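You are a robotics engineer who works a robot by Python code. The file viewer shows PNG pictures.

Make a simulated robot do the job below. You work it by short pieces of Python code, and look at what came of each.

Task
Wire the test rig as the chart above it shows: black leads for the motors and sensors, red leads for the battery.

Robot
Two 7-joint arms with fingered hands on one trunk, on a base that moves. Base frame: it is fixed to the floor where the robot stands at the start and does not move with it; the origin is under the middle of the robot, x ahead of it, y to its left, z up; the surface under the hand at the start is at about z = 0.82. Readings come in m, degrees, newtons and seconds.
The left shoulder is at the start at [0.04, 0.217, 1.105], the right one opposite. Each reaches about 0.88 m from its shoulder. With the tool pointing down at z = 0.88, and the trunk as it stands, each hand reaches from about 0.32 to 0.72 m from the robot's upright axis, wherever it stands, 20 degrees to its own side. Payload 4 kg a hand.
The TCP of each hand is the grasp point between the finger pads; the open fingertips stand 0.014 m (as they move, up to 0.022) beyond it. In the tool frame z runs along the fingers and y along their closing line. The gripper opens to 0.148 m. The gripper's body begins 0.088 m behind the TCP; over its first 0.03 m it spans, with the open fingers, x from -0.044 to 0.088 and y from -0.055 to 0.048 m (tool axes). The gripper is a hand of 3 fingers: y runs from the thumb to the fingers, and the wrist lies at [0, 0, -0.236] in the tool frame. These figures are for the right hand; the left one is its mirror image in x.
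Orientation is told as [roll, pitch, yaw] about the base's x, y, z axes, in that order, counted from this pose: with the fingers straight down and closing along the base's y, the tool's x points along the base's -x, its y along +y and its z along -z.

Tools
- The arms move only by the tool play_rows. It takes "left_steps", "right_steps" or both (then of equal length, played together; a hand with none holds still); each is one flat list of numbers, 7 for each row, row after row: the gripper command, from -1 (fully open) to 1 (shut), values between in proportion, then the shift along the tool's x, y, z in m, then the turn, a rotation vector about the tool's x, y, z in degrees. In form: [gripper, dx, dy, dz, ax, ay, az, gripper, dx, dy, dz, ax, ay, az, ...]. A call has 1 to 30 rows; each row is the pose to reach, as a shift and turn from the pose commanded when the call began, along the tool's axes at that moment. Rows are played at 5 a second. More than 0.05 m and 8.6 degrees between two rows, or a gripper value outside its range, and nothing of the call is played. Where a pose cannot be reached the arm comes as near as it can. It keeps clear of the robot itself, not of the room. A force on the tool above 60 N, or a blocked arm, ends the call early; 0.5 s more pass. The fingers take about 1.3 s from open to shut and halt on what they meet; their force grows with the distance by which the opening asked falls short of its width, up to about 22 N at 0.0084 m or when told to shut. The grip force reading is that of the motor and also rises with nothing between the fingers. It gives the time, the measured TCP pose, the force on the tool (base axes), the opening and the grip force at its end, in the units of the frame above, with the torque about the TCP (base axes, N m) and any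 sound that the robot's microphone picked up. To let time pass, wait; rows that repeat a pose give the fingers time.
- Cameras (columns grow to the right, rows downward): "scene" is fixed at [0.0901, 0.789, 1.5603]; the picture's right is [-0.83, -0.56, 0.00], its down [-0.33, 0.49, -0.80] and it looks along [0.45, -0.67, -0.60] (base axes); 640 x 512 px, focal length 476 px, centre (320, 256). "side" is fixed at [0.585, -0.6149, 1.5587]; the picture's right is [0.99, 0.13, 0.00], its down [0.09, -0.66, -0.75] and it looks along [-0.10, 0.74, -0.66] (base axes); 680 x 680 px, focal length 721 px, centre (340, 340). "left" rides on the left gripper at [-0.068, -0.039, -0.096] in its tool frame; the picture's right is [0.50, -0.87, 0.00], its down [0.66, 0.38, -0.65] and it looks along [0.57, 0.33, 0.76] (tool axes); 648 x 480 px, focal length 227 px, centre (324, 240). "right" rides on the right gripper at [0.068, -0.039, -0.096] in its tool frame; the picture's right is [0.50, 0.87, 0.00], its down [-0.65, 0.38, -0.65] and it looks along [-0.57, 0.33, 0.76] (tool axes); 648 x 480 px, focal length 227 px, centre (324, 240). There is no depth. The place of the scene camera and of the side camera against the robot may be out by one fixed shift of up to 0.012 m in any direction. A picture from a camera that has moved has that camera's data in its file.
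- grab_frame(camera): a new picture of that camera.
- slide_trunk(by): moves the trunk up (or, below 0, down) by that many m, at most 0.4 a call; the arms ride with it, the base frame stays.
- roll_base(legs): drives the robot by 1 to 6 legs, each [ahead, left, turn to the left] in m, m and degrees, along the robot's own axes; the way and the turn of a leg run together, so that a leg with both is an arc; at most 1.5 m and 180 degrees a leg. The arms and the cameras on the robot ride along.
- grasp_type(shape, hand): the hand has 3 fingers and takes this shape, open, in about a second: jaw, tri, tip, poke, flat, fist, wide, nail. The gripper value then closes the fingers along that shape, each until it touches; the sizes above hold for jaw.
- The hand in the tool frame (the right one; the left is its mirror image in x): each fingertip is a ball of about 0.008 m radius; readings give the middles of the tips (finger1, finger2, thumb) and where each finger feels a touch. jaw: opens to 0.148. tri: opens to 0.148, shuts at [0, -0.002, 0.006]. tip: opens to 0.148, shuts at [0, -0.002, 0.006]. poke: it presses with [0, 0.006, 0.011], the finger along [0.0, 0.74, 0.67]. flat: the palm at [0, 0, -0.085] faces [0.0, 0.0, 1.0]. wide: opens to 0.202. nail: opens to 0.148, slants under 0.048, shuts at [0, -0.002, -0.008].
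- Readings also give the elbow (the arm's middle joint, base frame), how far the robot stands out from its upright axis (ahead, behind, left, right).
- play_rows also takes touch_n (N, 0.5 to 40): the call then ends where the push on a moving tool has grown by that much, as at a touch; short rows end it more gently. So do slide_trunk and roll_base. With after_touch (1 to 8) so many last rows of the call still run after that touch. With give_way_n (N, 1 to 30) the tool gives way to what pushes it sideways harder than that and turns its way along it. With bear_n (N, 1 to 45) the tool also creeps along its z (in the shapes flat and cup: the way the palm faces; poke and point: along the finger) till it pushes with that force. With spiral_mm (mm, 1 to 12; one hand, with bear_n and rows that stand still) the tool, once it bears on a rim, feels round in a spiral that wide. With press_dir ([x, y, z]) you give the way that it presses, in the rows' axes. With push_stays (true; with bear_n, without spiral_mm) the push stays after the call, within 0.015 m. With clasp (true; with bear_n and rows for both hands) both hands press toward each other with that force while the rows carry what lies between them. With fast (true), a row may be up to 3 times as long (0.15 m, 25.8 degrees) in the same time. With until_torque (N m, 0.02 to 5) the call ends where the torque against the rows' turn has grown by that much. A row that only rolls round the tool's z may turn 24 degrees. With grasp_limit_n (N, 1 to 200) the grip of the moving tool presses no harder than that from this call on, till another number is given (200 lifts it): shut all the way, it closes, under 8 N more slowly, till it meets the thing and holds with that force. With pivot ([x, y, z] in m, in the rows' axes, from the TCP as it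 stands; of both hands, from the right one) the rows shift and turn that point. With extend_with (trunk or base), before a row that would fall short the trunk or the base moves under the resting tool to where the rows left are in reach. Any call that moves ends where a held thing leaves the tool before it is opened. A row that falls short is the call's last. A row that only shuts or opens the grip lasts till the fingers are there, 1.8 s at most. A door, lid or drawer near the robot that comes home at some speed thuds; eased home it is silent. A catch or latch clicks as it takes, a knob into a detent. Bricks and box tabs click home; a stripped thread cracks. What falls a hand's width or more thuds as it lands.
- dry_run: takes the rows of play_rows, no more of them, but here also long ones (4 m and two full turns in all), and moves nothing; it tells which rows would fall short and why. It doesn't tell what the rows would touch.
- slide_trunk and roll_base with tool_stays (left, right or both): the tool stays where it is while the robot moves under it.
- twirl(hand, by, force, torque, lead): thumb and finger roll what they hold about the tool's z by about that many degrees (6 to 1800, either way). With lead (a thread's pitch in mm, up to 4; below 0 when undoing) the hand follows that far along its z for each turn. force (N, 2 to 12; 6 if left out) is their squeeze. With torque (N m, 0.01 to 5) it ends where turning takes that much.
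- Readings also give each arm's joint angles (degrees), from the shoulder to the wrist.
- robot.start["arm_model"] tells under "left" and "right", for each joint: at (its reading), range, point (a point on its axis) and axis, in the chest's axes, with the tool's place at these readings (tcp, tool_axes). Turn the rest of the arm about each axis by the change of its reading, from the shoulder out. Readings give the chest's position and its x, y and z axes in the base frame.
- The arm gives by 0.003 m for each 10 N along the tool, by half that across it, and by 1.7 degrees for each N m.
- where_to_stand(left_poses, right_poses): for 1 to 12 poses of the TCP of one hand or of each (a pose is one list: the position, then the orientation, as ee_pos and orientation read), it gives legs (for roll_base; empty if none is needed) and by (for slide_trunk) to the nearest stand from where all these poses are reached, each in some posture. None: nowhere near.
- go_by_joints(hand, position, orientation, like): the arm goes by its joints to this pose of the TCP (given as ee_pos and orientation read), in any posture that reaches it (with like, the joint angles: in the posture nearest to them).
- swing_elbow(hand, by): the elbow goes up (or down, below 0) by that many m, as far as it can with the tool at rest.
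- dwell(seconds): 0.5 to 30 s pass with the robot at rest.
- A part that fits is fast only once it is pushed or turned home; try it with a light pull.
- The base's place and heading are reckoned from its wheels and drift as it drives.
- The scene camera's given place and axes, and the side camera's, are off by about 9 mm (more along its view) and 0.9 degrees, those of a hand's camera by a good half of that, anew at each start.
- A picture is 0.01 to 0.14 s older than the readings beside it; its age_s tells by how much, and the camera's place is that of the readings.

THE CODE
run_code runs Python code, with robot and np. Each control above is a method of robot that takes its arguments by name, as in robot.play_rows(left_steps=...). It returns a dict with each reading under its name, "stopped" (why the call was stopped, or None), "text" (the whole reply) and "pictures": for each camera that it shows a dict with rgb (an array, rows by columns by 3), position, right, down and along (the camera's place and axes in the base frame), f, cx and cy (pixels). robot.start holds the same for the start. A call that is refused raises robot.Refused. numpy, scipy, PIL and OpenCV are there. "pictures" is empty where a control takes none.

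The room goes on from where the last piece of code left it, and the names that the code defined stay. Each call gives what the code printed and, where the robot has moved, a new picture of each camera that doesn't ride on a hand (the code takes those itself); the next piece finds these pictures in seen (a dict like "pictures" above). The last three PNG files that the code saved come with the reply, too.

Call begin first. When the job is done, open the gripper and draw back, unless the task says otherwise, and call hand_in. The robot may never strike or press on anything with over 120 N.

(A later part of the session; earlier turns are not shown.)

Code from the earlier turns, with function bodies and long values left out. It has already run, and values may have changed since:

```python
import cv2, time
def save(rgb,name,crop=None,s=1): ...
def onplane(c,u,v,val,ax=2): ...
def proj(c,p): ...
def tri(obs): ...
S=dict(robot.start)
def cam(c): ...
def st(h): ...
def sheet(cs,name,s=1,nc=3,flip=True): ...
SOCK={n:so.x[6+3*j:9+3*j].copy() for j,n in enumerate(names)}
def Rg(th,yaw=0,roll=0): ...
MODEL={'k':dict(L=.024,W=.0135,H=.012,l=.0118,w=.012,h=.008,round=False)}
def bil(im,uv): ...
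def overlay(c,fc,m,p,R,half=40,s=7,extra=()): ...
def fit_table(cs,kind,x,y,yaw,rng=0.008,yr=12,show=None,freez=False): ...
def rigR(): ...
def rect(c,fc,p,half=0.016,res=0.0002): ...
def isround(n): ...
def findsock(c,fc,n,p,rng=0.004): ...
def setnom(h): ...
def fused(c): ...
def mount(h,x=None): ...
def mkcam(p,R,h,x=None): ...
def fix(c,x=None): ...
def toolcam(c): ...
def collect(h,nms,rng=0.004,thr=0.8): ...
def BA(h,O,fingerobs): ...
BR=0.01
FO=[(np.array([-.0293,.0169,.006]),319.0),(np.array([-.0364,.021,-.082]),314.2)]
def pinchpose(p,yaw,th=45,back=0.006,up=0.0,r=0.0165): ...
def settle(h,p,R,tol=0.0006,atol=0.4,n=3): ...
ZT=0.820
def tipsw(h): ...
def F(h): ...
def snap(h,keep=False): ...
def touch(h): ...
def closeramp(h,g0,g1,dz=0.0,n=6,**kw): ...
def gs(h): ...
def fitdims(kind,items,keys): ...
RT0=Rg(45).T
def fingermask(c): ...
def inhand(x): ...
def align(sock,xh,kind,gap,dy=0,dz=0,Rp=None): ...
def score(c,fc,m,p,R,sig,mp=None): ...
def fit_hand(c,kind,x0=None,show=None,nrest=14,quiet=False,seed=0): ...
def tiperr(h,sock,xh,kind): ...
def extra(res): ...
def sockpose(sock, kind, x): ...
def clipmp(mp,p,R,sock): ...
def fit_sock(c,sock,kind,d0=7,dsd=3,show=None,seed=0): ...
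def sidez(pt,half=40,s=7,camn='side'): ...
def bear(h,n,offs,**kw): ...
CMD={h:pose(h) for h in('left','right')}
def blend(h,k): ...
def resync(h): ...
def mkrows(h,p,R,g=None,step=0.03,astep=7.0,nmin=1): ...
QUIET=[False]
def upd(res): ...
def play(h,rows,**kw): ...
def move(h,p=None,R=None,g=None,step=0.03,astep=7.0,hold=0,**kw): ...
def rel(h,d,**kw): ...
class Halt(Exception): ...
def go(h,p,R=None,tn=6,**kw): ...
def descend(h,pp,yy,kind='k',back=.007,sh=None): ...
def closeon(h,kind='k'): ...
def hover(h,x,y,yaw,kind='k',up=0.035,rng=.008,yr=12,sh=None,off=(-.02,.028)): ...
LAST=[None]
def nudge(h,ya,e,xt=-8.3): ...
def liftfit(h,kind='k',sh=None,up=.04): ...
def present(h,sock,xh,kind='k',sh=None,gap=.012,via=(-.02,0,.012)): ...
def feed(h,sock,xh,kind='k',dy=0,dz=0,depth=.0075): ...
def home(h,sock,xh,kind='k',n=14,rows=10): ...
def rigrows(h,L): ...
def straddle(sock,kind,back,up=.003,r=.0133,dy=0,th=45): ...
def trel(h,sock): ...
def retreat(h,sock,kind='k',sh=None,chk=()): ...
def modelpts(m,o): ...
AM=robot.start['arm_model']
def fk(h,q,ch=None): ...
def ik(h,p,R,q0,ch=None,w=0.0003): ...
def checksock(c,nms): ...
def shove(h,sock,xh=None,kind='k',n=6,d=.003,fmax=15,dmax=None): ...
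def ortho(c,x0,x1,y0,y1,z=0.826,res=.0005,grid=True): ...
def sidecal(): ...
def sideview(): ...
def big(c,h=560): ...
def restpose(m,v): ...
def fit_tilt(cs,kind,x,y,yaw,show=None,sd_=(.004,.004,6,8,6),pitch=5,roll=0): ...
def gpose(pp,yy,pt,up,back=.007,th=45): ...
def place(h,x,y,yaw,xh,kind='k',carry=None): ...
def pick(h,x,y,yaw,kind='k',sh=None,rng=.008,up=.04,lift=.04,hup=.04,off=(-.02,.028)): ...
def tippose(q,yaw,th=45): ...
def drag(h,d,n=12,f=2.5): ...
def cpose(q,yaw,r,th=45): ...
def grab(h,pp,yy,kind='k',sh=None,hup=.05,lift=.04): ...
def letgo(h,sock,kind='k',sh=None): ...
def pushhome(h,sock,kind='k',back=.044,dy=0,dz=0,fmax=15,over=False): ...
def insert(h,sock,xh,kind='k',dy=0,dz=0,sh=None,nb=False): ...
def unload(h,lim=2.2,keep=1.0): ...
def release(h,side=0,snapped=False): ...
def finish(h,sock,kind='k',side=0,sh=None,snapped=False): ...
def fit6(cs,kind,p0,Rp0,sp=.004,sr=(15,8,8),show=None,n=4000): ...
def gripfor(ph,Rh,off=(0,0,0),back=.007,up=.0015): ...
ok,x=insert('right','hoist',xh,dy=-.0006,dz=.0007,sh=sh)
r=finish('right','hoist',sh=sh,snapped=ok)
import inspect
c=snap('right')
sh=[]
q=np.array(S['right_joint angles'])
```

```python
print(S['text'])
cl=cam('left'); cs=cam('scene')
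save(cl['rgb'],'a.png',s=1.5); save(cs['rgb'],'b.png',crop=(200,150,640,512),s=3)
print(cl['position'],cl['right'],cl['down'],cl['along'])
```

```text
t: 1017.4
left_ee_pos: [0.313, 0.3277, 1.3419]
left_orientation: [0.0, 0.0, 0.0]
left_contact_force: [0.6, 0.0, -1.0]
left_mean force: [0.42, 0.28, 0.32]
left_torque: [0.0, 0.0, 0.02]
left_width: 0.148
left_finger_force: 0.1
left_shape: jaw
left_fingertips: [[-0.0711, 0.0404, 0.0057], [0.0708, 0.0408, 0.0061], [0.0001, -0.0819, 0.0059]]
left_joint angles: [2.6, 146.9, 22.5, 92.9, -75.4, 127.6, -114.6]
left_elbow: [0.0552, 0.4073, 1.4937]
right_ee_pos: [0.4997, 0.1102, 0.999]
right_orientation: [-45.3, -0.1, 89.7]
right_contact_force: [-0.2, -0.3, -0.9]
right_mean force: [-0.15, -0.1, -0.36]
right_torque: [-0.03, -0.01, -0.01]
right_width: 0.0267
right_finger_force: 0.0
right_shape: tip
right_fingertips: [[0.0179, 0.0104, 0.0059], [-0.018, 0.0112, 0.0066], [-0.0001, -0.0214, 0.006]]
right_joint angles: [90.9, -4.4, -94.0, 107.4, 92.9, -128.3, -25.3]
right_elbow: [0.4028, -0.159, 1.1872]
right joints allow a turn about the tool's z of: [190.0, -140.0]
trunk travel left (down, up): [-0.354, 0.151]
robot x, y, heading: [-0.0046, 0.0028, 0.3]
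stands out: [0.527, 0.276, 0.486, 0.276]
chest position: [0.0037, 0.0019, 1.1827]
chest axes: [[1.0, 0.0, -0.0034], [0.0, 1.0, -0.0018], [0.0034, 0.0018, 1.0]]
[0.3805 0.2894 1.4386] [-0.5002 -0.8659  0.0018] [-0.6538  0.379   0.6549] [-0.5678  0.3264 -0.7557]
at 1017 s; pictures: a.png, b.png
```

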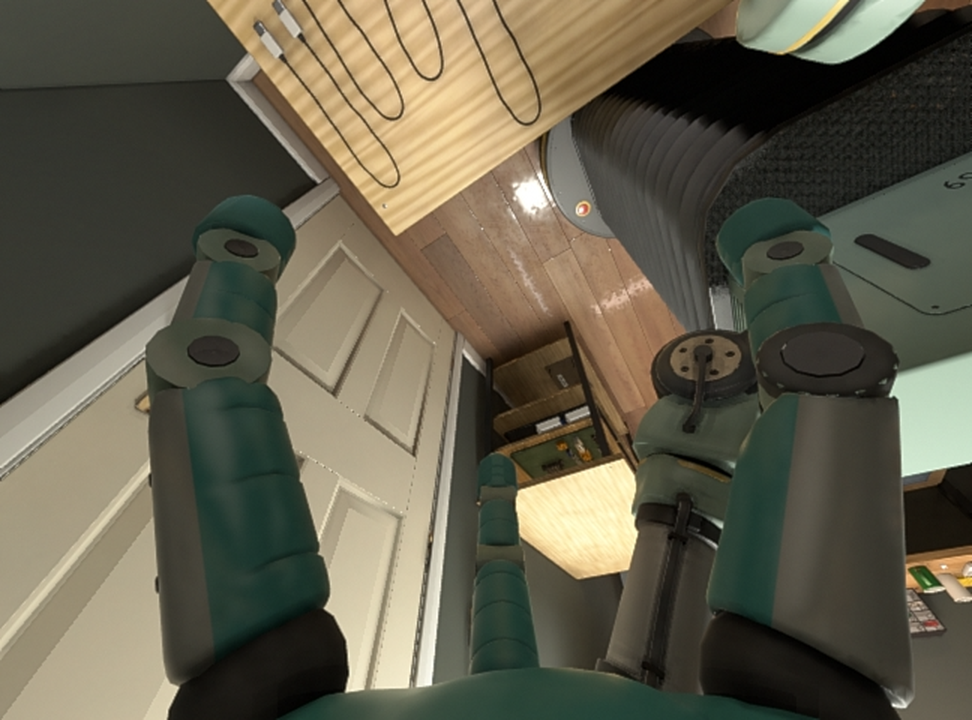

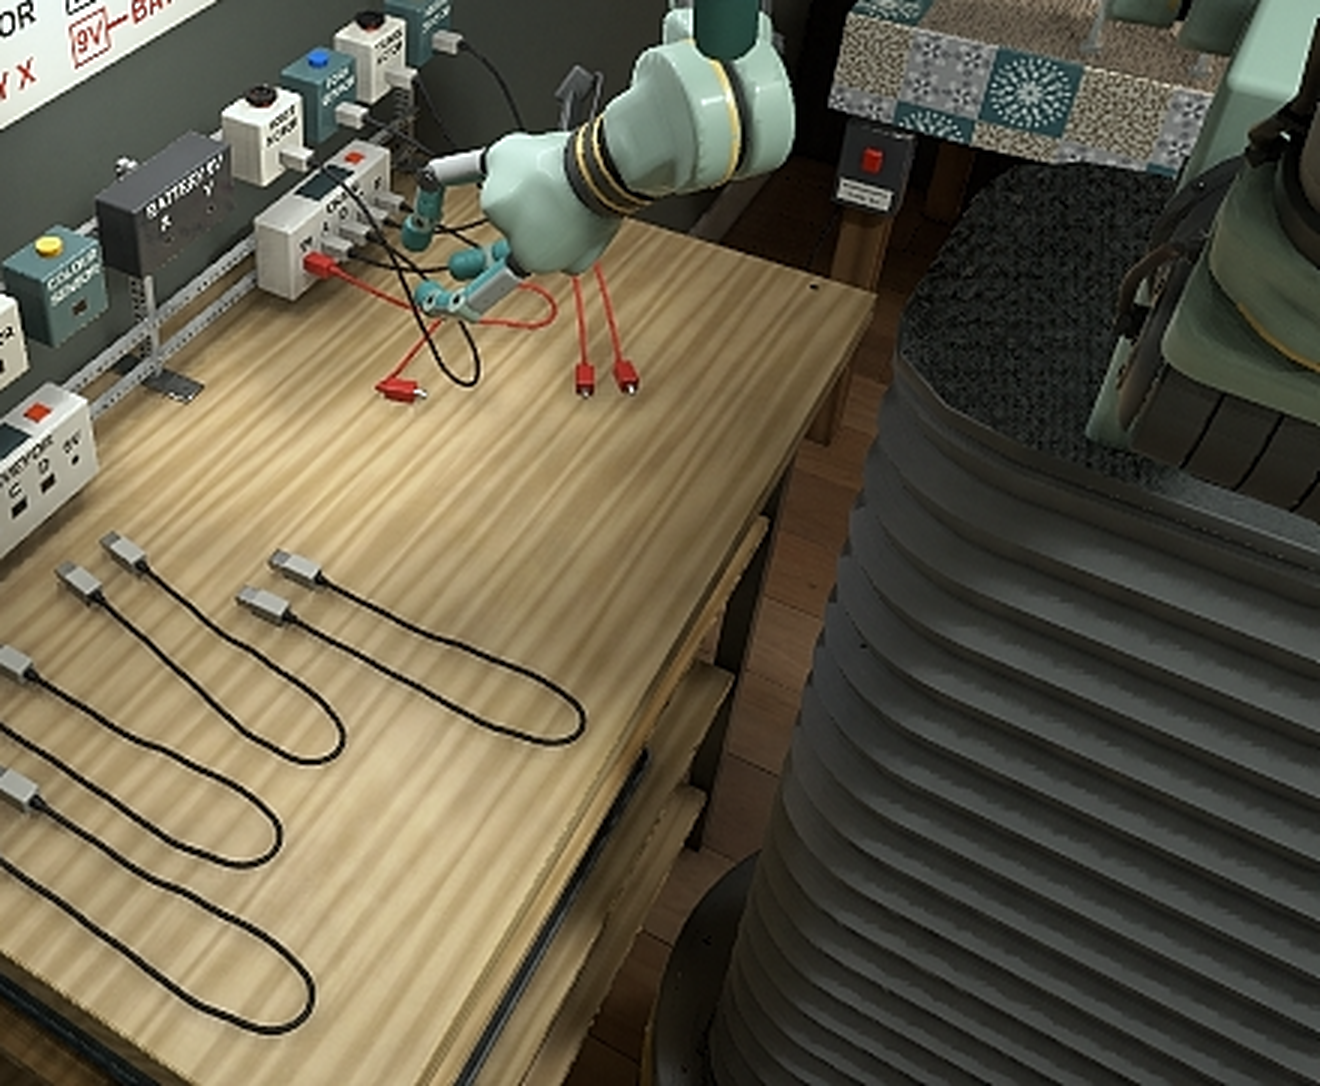

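```python
print('corner',onplane(cl,397/1.5,234/1.5,ZT),'edge',onplane(cl,590/1.5,105/1.5,ZT),onplane(cl,720/1.5,10/1.5,ZT))
print('door',onplane(cl,455/1.5,332/1.5,0),onplane(cl,338/1.5,190/1.5,0),'rack',onplane(cl,567/1.5,325/1.5,0),onplane(cl,490/1.5,360/1.5,0))
def sc2(u,v): return u/3+200,v/3+150
print('scene edge',onplane(cs,*sc2(872,296),ZT),onplane(cs,*sc2(415,1080),ZT),onplane(cs,*sc2(640,690),ZT),'leg',onplane(cs,*sc2(705,850),0),'base',onplane(cs,*sc2(655,1000),.2))
sv=sideview(); print('side edge',onplane(sv,102,637,ZT),onplane(sv,245,220,ZT))
save(sv['rgb'],'a.png',crop=(0,200,300,680),s=2.5)
```

```text
corner [0.2596 0.5449 0.82  ] edge [0.2658 0.1792 0.82  ] [0.2767 0.0042 0.82  ]
door [-0.4519  0.954   0.    ] [0.3487 0.9713 0.    ] rack [-0.7031  0.4319  0.    ] [-0.7116  0.8914  0.    ]
scene edge [ 0.2916 -0.3199  0.82  ] [0.2638 0.483  0.82  ] [0.275  0.1945 0.82  ] leg [ 0.3097 -0.2862  0.    ] base [0.2565 0.0316 0.2   ]
side edge [ 0.299 -0.286  0.82 ] [0.2473 0.562  0.82  ]
at 1017 s; pictures: a.png
```

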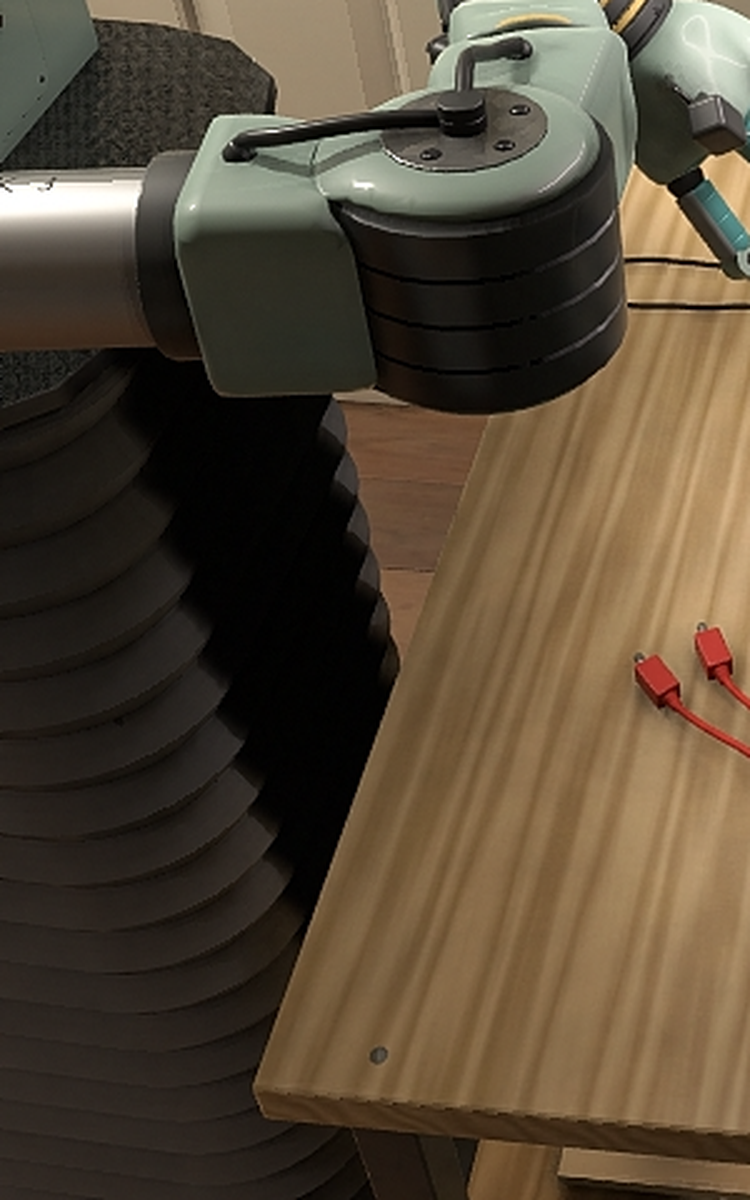

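```python
res=upd(robot.roll_base(legs=[[-.018,.18,0]])); print(res['stopped']); print([l for l in S['text'].split('\n') if 'robot' in l or 'chest' in l or 'heard' in l])
resync('right'); resync('left'); st('right')
SOCK0={k:v.copy() for k,v in SOCK.items()}
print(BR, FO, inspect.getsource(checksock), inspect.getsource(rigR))
```

```text
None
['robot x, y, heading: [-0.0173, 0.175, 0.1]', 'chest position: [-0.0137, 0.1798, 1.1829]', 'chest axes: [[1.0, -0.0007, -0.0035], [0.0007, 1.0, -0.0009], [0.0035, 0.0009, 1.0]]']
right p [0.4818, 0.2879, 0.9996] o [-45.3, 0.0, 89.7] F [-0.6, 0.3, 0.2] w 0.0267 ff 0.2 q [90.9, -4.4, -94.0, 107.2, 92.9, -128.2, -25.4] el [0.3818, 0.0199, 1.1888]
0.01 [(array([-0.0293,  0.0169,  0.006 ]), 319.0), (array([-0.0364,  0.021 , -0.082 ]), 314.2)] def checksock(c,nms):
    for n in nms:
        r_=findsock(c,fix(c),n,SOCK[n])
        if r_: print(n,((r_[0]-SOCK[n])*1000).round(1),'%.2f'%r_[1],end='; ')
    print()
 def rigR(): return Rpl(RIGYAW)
at 1020 s; pictures: scene, side
```

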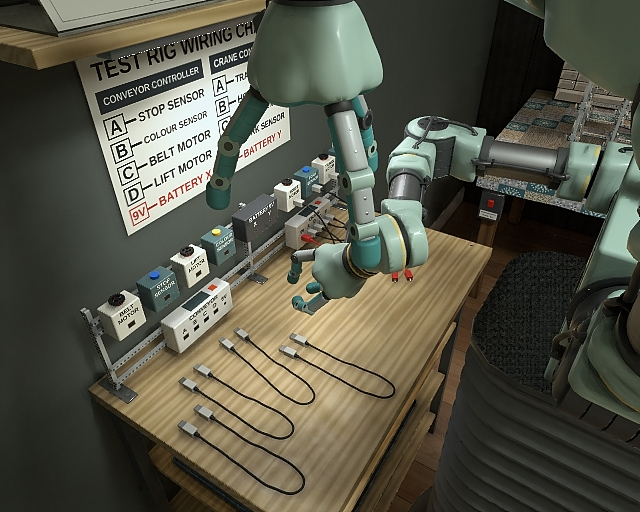

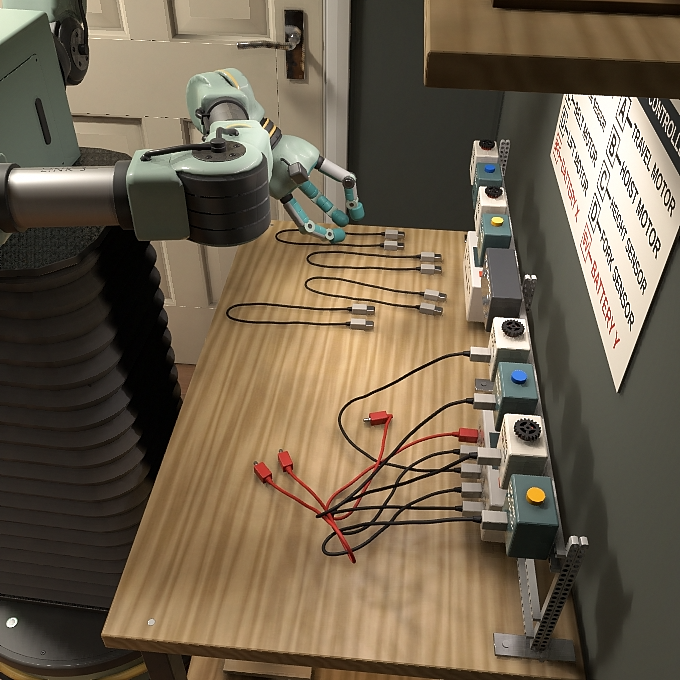

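```python
V2=[]
for p_ in [(.58,.42,1.0),(.60,.40,.93),(.61,.36,.89),(.61,.31,.90),(.61,.30,.99),(.61,.24,.98),(.61,.19,.99),(.60,.15,.96)]:
    go('right',np.array(p_),Rg(45,2),hold=2); V2.append(snap('right')); print(S['right_joint angles'])
sheet(V2,'a.png',s=.75,nc=4)
```

```text
>> right hand out of reach, approached as far as the arm can: row 6 (row 6: joint 2 at its end (1 is at the shoulder); short by 0.01 m and 0.0 degrees)
right p [0.5751, 0.4132, 0.998] o [-45.0, 0.1, 92.0] F [0.2, 0.0, 0.8] w 0.0267 ff 0.1 q [88.6, -23.1, -91.5, 61.1, 75.2, -100.4, -63.5] el [0.3466, 0.1327, 1.1756]
Traceback (most recent call last):
  File "code103", line 3, in <module>
    go('right',np.array(p_),Rg(45,2),hold=2); V2.append(snap('right')); print(S['right_joint angles'])
    ~~^^^^^^^^^^^^^^^^^^^^^^^^^^^^^^^^^^^^^^
  File "code30", line 43, in go
    if e>.005: st(h); raise Halt('short by %.3f'%e)
                      ^^^^^^^^^^^^^^^^^^^^^^^^^^^^^
Halt: short by 0.009
at 1027 s; pictures: scene, side
```

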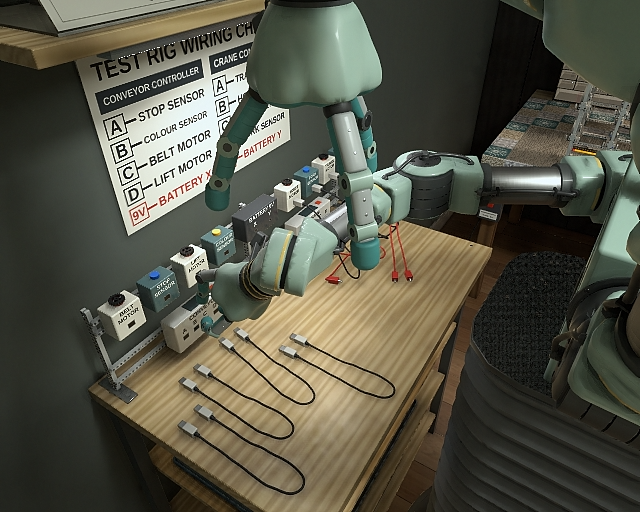

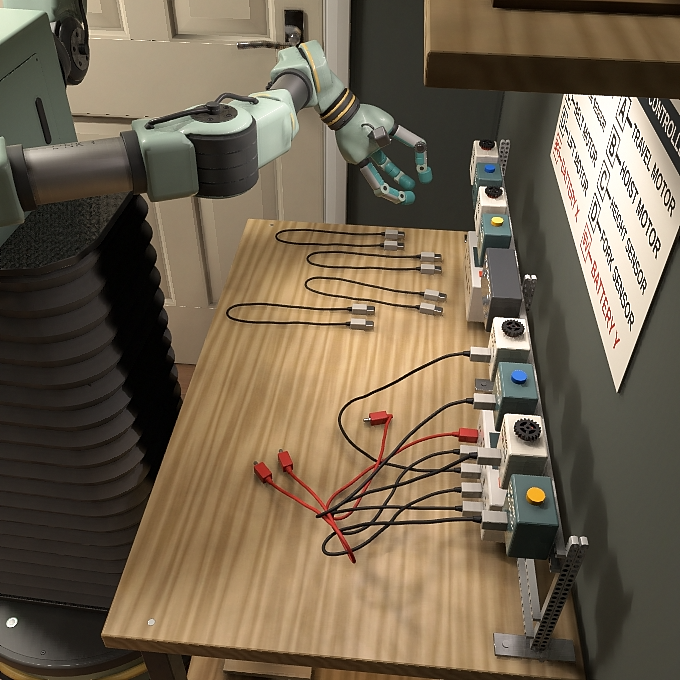

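```python
resync('right'); V2=[]
for p_ in [(.60,.385,.99),(.60,.38,.93),(.61,.36,.89),(.61,.31,.90),(.61,.30,.99),(.61,.24,.98),(.61,.19,.99),(.60,.15,.96)]:
    go('right',np.array(p_),Rg(45,2),hold=2); V2.append(snap('right')); print(S['right_joint angles'])
sheet(V2,'a.png',s=.75,nc=4)
```

```text
[87.8, -18.6, -91.6, 63.2, 73.5, -97.8, -66.1]
[81.8, -18.2, -95.6, 62.5, 66.9, -93.1, -65.2]
[78.2, -15.5, -98.1, 62.4, 62.1, -88.3, -66.2]
[79.7, -6.7, -97.4, 74.9, 63.4, -92.4, -62.7]
[88.3, -4.2, -93.0, 80.5, 74.1, -99.3, -62.4]
[87.6, 4.8, -93.9, 90.2, 73.0, -99.6, -60.7]
[88.8, 12.6, -93.6, 97.4, 73.6, -99.3, -61.7]
[85.5, 19.0, -95.3, 103.7, 68.3, -97.5, -61.1]
at 1050 s; pictures: scene, side, a.png
```

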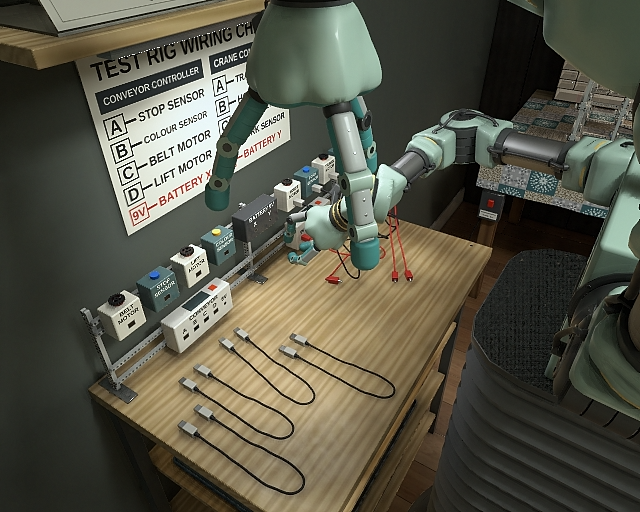

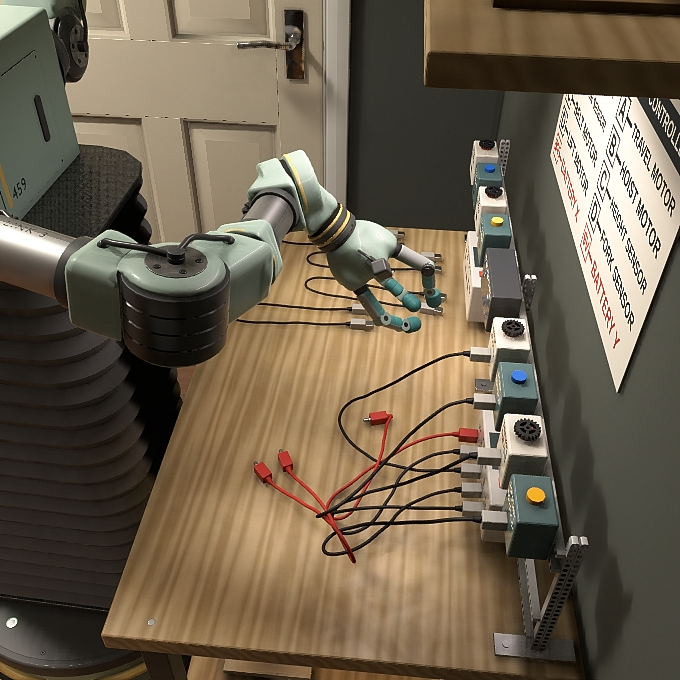

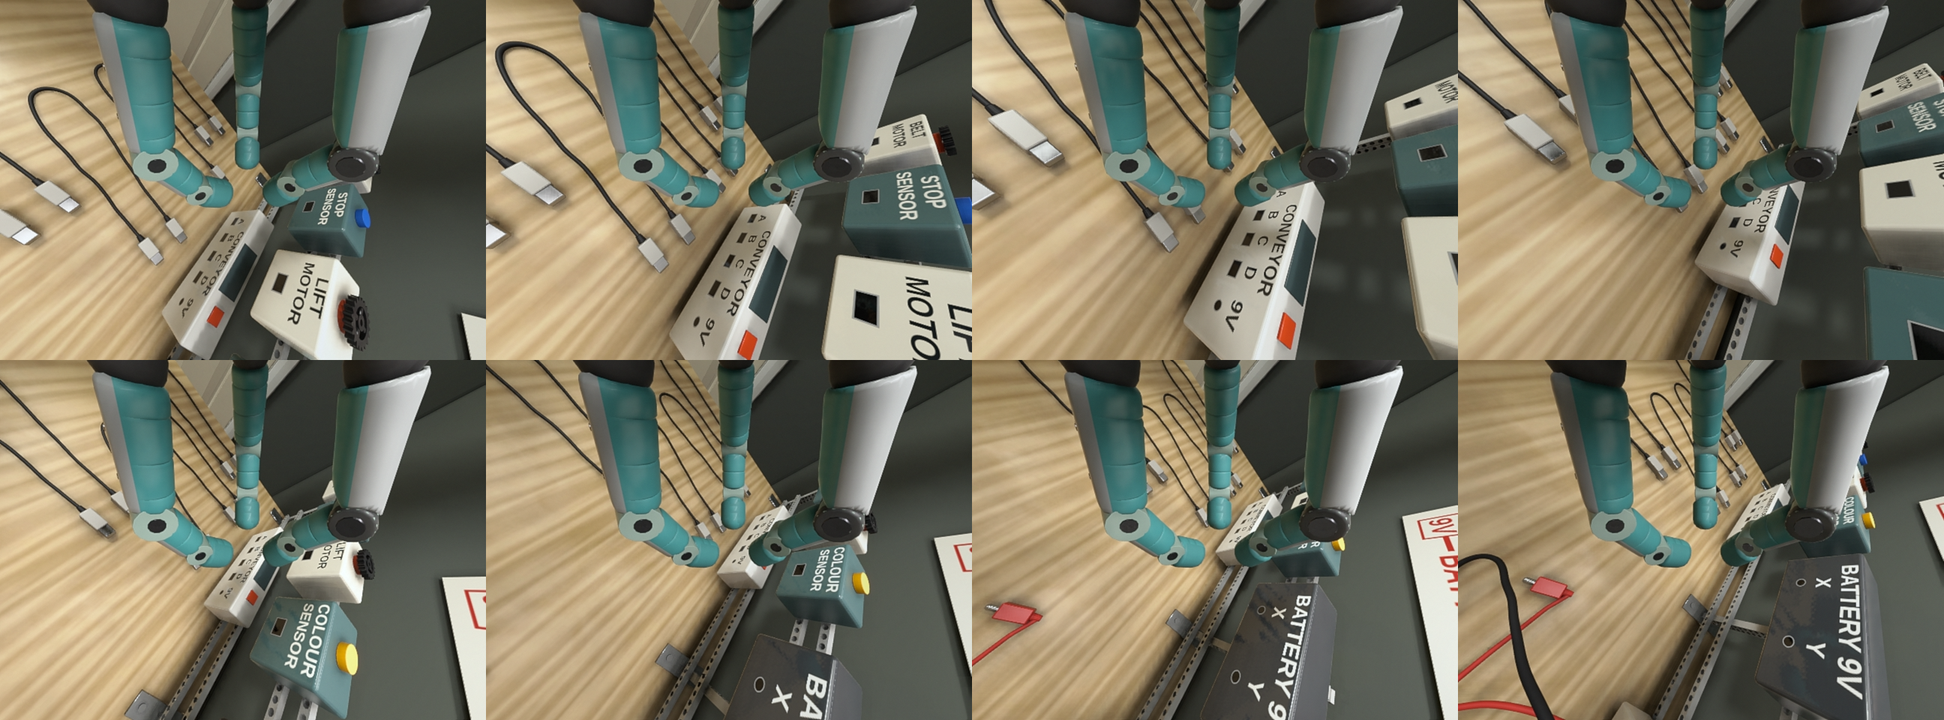

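```python
def pix(i,X,Y): return 648-(X-486*(i%4))/.75, 480-(Y-360*(i//4))/.75
man={'bX':[(5,759,684),(6,1261,610),(7,1801,582)],'bY':[(6,1235,676),(7,1788,641)],'colour':[(4,279,627),(5,799,570)],'c9':[(0,181,301),(1,693,323),(2,1219,306),(3,1713,251)],
'cD':[(0,194,274),(1,713,288),(2,1235,268),(3,1725,226)],'cC':[(0,204,253),(1,727,260),(2,1247,239)],'cB':[(0,213,237),(1,737,237)],'cA':[(0,220,223),(1,746,219)],
'lift':[(0,280,283),(1,867,307),(3,1899,188),(4,308,554)],'stop':[(0,309,206),(1,870,196),(2,1432,153),(3,1885,127)],'belt':[(1,873,141),(2,1412,103),(3,1876,97)]}
for n,L in man.items():
    p,r=tri([(fix(V2[i]),*pix(i,X,Y)) for i,X,Y in L]); print(n,p,r); SOCK[n]=p
def survey(V,nms,rng=.004,thr=.7,show=None):
    for n in nms:
      for it in range(2):
        obs=[]; ims=[]
        for c in V:
            fc=fix(c); d=SOCK[n]-fc['position']
            if np.linalg.norm(d)>.26 or d[0]/np.linalg.norm(d)<.4: continue
            r_=findsock(c,fc,n,SOCK[n],rng)
            if r_ and r_[1]>thr: obs.append((fc,*proj(fc,r_[0]))); ims.append(r_[2])
        if len(obs)<2: print(n,'too few',len(obs)); break
        p,r=tri(obs); SOCK[n]=p
      else:
        print(n,p.round(4),len(obs),np.abs(r).max())
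        if show is not None: show.append(np.hstack([cv2.resize(i,(120,120)) for i in ims[:6]]+[np.zeros((120,120,3),np.uint8)]*(6-len(ims[:6]))))
sh=[]; survey(V2,list(man),show=sh); save(np.vstack(sh),'a.png')
```

```text
bX [0.6839 0.1787 0.985 ] [array([-0.9, -0.6]), array([0.7, 0.5]), array([-0.1, -0.2])]
bY [0.6868 0.1288 0.9842] [array([0.1, 0.3]), array([-0.1, -0.2])]
colour [0.6804 0.2716 0.9849] [array([0.2, 0.2]), array([-0.2, -0.1])]
c9 [0.6849 0.2958 0.8591] [array([ 0.1, -2.1]), array([-0.9,  1.9]), array([8.9, 1. ]), array([-6.2,  0.2])]
cD [0.6796 0.325  0.862 ] [array([-2.6, -3.5]), array([3.2, 1.1]), array([8.1, 1. ]), array([-6. ,  2.2])]
cC [0.6616 0.3458 0.8845] [array([-1.8, -3.2]), array([ 3.3, -0.8]), array([-0.7,  5.5])]
cB [0.646  0.3613 0.9044] [array([ 0., -0.]), array([0., 0.])]
cA [0.6392 0.3753 0.9116] [array([-0. , -0.1]), array([0. , 0.2])]
lift [0.676  0.3496 0.986 ] [array([0.5, 0.7]), array([1.4, 1. ]), array([-2.2, -0.6]), array([-0.2, -0.3])]
stop [0.675 0.429 0.985] [array([-0.4, -0.9]), array([-0.5, -0.4]), array([1.2, 1.6]), array([0.5, 0. ])]
belt [0.679  0.5215 0.9836] [array([-1.4, -0.6]), array([ 2.4, -2.2]), array([-0.4,  2.2])]
bX [0.6846 0.1789 0.9848] 3 0.8
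bY [0.6874 0.1288 0.9844] 2 0.7
colour [0.6799 0.2716 0.9852] 2 0.0
c9 [0.6788 0.2974 0.8707] 5 1.1
cD [0.678  0.3254 0.8702] 4 1.1
cC [0.6775 0.3537 0.8695] 3 0.7
cB too few 1
cA too few 0
lift [0.677  0.3498 0.9852] 4 0.6
stop [0.6739 0.4279 0.9853] 3 0.5
belt too few 0
at 1050 s; pictures: a.png
```

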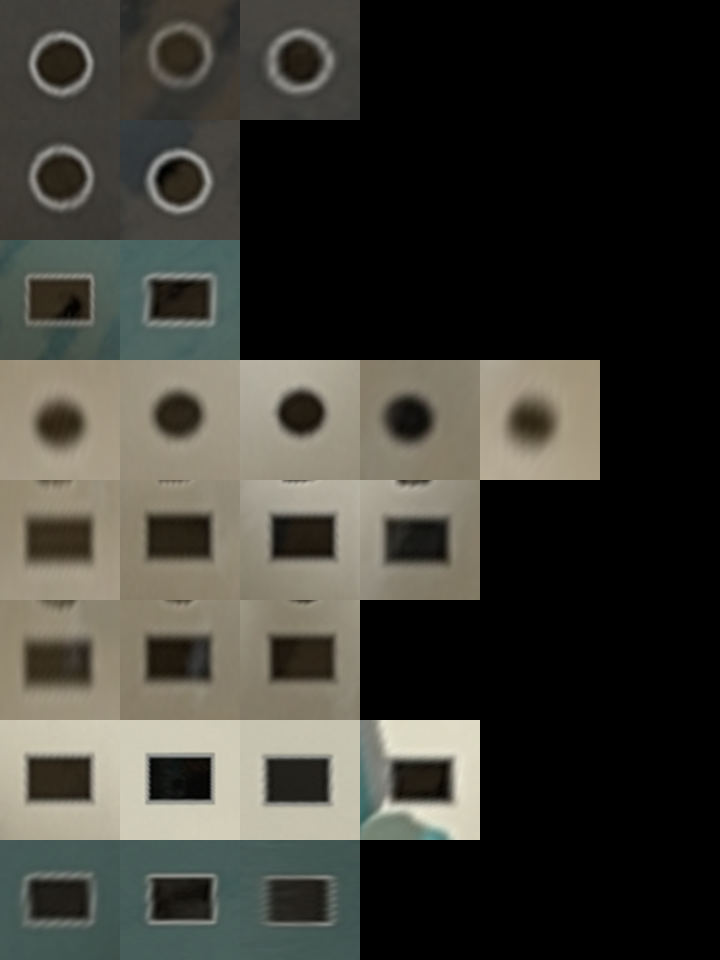

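```python
def onrig(y,z): return np.array([.6770-(y-.3498)*np.tan(np.radians(2.18)),y,z])
RIGYAW=2.18
for n,y in dict(bY=.1288,bX=.1788,colour=.2717,lift=.3498,stop=.4278,belt=.5058).items(): SOCK[n]=onrig(y,.9852)
for n,y in dict(c9=.2974,cD=.3254,cC=.3534,cB=.3814,cA=.4094).items(): SOCK[n]=onrig(y,.8702)
for n in ['k9','kA','kB','kC','kD','hoist','fork','travel','height']: SOCK[n]=SOCK0[n]+[.0003,.0015,0]
sh=[]; pp,yy=fit_table([V2[6],V2[7]],'r',.561,.063,201,rng=.004,yr=8,show=sh)
def vpose(pp,yt,up,along=0,r=.029):
    R=Rg(0,yt); q=np.array([pp[0],pp[1],ZT+.0082+up])+R[:,0]*along
    return q-R@[0,-.005,.006],R
yt=yy-270
go('right',np.array([.55,.17,.93]),Rg(20,-30),g=.58)
p,R=vpose(pp+[-.005,.07,0],yt,.03); go('right',p,R); st('right')
p,R=vpose(pp,yt,.022,along=.002); go('right',p,R,step=.01,tn=4,hold=2); st('right')
c=snap('right'); pp2,yy2=fit_table([c],'r',pp[0],pp[1],yy,rng=.004,yr=8,show=sh)
save(np.hstack([big(c)]+sh),'a.png')
```

```text
plug [0.5611 0.0633 0.826 ] yaw 201.9 score 0.75
right p [0.5542, 0.1375, 0.8632] o [-0.2, 0.0, 21.8] F [0.0, 0.5, -0.6] w 0.0317 ff 0.0 q [82.6, 11.7, -93.4, 70.6, 115.1, -99.7, -21.9] el [0.3822, -0.0877, 1.1427]
right p [0.5553, 0.0682, 0.8575] o [-0.2, -0.1, 21.8] F [0.3, -0.1, -0.3] w 0.0317 ff 0.0 q [81.5, 21.0, -92.4, 75.7, 113.8, -99.3, -26.2] el [0.371, -0.1404, 1.1353]
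plug [0.5612 0.0642 0.826 ] yaw 200.6 score 0.63
at 1060 s; pictures: scene, side
```

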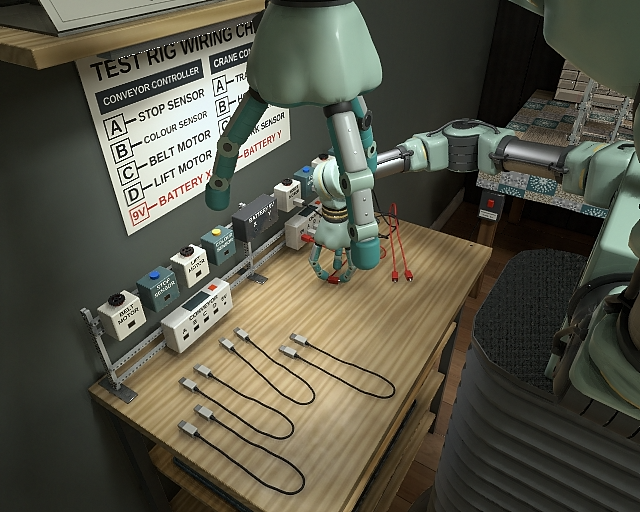

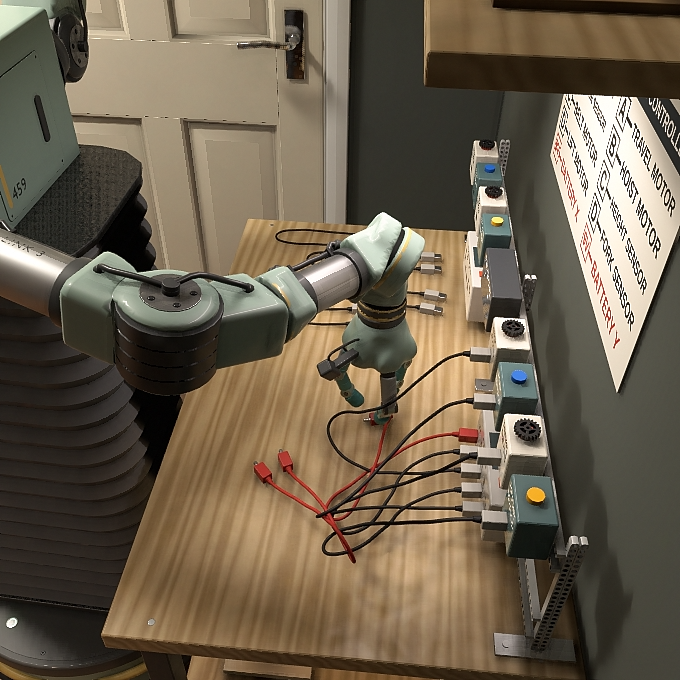

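```python
print([s_.shape for s_ in sh]); save(np.hstack([big(c),sh[-1]]),'c.png')
```

```text
[(560, 560, 3), (560, 560, 3), (560, 560, 3)]
at 1060 s; pictures: c.png
```

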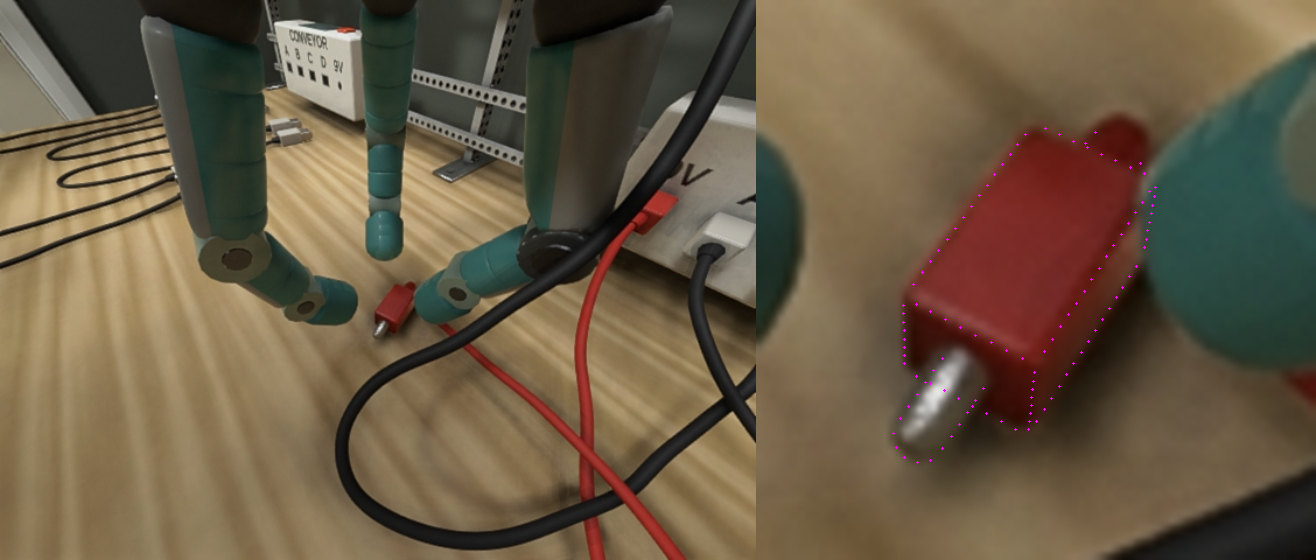

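```python
p,R=vpose(pp2,yt,-.001,along=.0005); QUIET[0]=True; res=move('right',p,R,step=.002,touch_n=2.5); QUIET[0]=False
print((tipsw('right')-[*pp2[:2],ZT]).round(4),F('right'),touch('right'))
play('right',[[g,0,0,0,0,0,0] for g in(.6,.63,.66,.69,.72,.75,.78,.82,.86,.86)]); gs('right')
res=rel('right',[0,0,.012],step=.004,touch_n=4,hold=2); gs('right')
c=snap('right'); save(big(c),'a.png')
```

```text
[[-0.0265  0.0063  0.0096]
 [ 0.0114  0.0224  0.01  ]
 [ 0.0068 -0.0185  0.011 ]] [-0.6 -0.4  2.4] []
w 0.0195 ff 19.4 F [ 0.3 -0.5 -0.3] tips [[0.0051, 0.007, 0.0012], [-0.009, 0.0093, 0.003], [0.0001, -0.0169, 0.0055]] ['right_touch: [[0.0031, 0.002, 0.0054], [-0.0061, 0.005, 0.0027], [0.0016, -0.0109, 0.0052]]']
w 0.0189 ff 21.9 F [ 0.1  1.  -0.4] tips [[0.0044, 0.0074, 0.0013], [-0.0087, 0.0084, 0.003], [0.0001, -0.0169, 0.0055]] ['right_touch: [[0.0015, 0.0034, 0.0052], [-0.0061, 0.0046, 0.0042], [0.0008, -0.0115, 0.0051]]']
at 1067 s; pictures: scene, side, a.png
```

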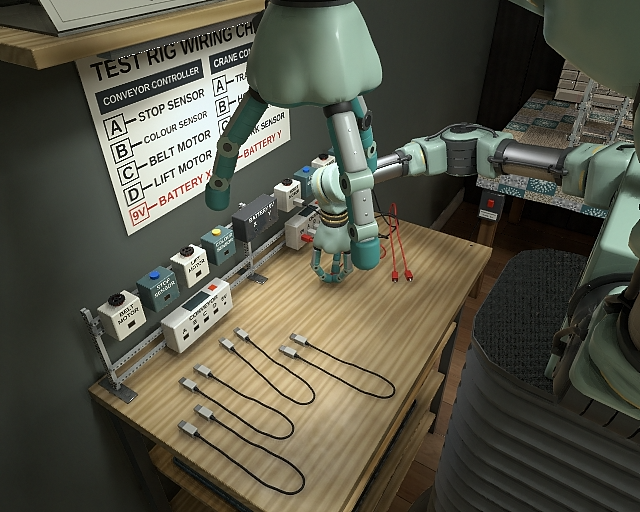

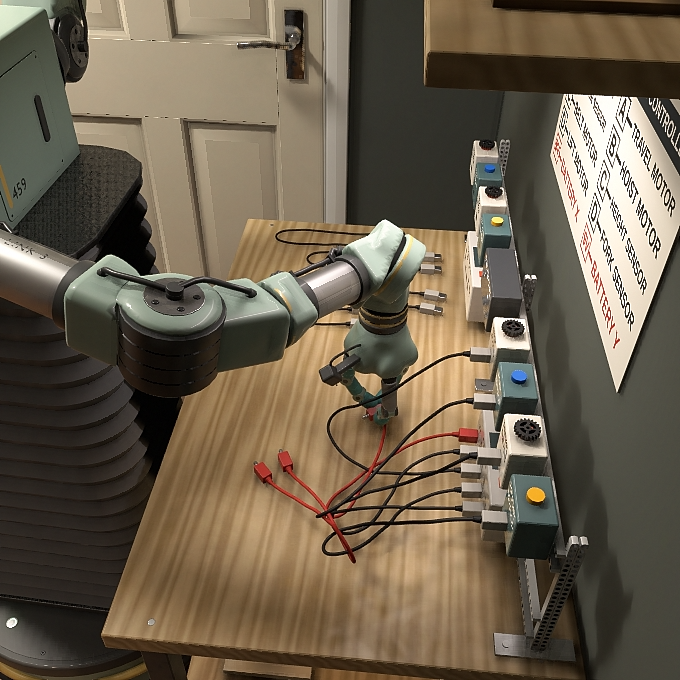

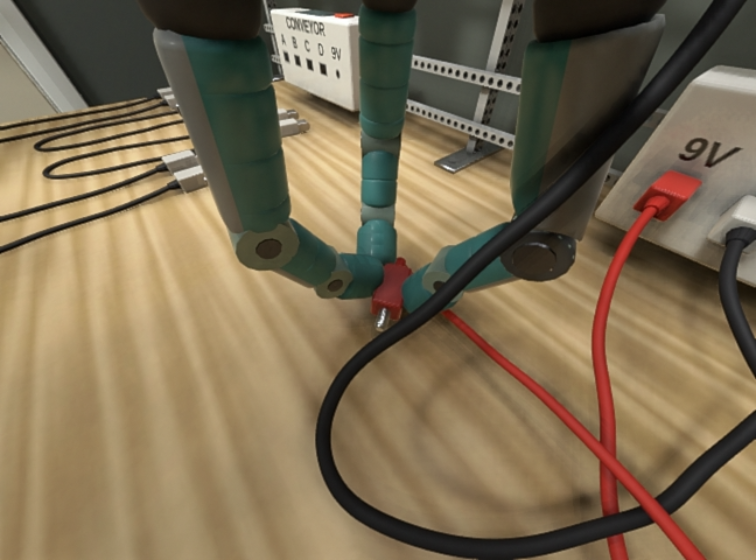

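```python
z=CMD['right'][0][2]
go('right',np.array([.56,.125,z]),Rg(0,yt-30),tn=4,step=.012); print(F('right'),S['right_width'])
go('right',np.array([.56,.16,z]),Rg(0,yt-100),tn=4,step=.012); print(F('right'),S['right_width'])
go('right',np.array([.585,.175,z]),Rg(0,yt-175),tn=4,step=.012,hold=1); st('right')
c=snap('right'); save(big(c),'b.png')
```

```text
[-1.3 -0.3 -0.1] 0.0186
[-0.2 -0.2 -0.1] 0.0186
right p [0.585, 0.1746, 0.8499] o [0.0, -0.2, -153.0] F [0.3, 0.0, -0.5] w 0.0186 ff 22.1 q [90.6, -0.7, -116.5, 51.7, 131.3, -82.7, 135.9] el [0.3894, -0.0075, 1.1754]
at 1075 s; pictures: scene, side, b.png
```

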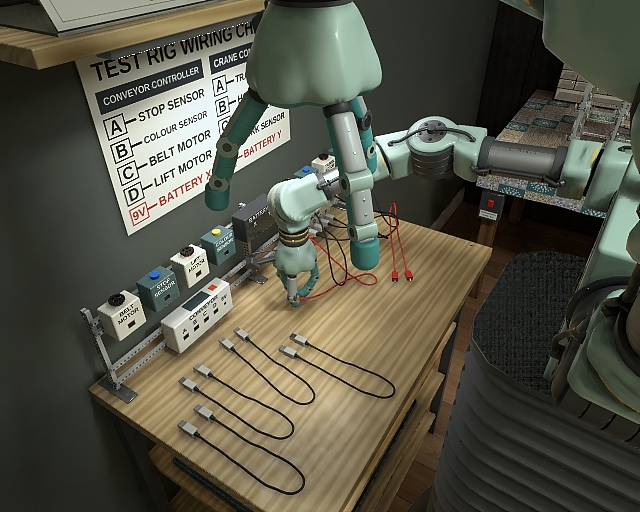

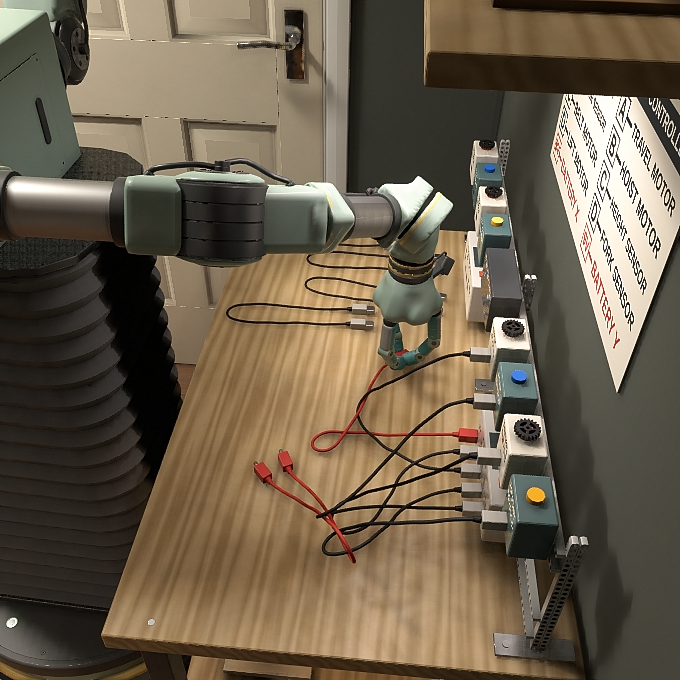

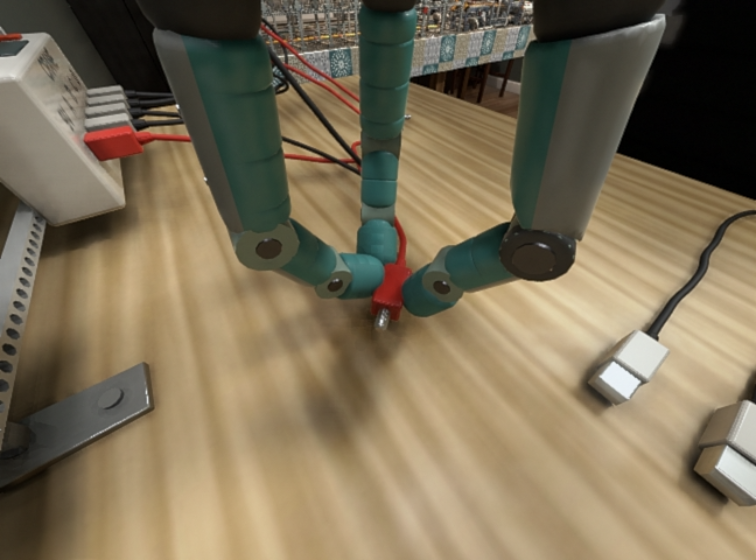

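```python
QUIET[0]=True; res=rel('right',[0,0,-.014],step=.002,touch_n=2.5)
play('right',[[g,0,0,0,0,0,0] for g in(.78,.72,.68,.64,.6,.58,.58,.58)]); QUIET[0]=False; gs('right')
rel('right',[0,0,.035],step=.008,hold=1)
c=snap('right'); sh=[]; pp,yy=fit_table([c],'r',.585,.175,35,rng=.012,yr=24,show=sh)
save(np.hstack([big(c),sh[-1]]),'c.png')
```

```text
w 0.0314 ff 0.1 F [ 0.1 -0.5  0.1] tips [[0.0199, 0.0119, 0.0054], [-0.0201, 0.0112, 0.0049], [0.0001, -0.0228, 0.0059]] []
plug [0.5813 0.1767 0.826 ] yaw 58.6 score 0.76
at 1081 s; pictures: scene, side, c.png
```

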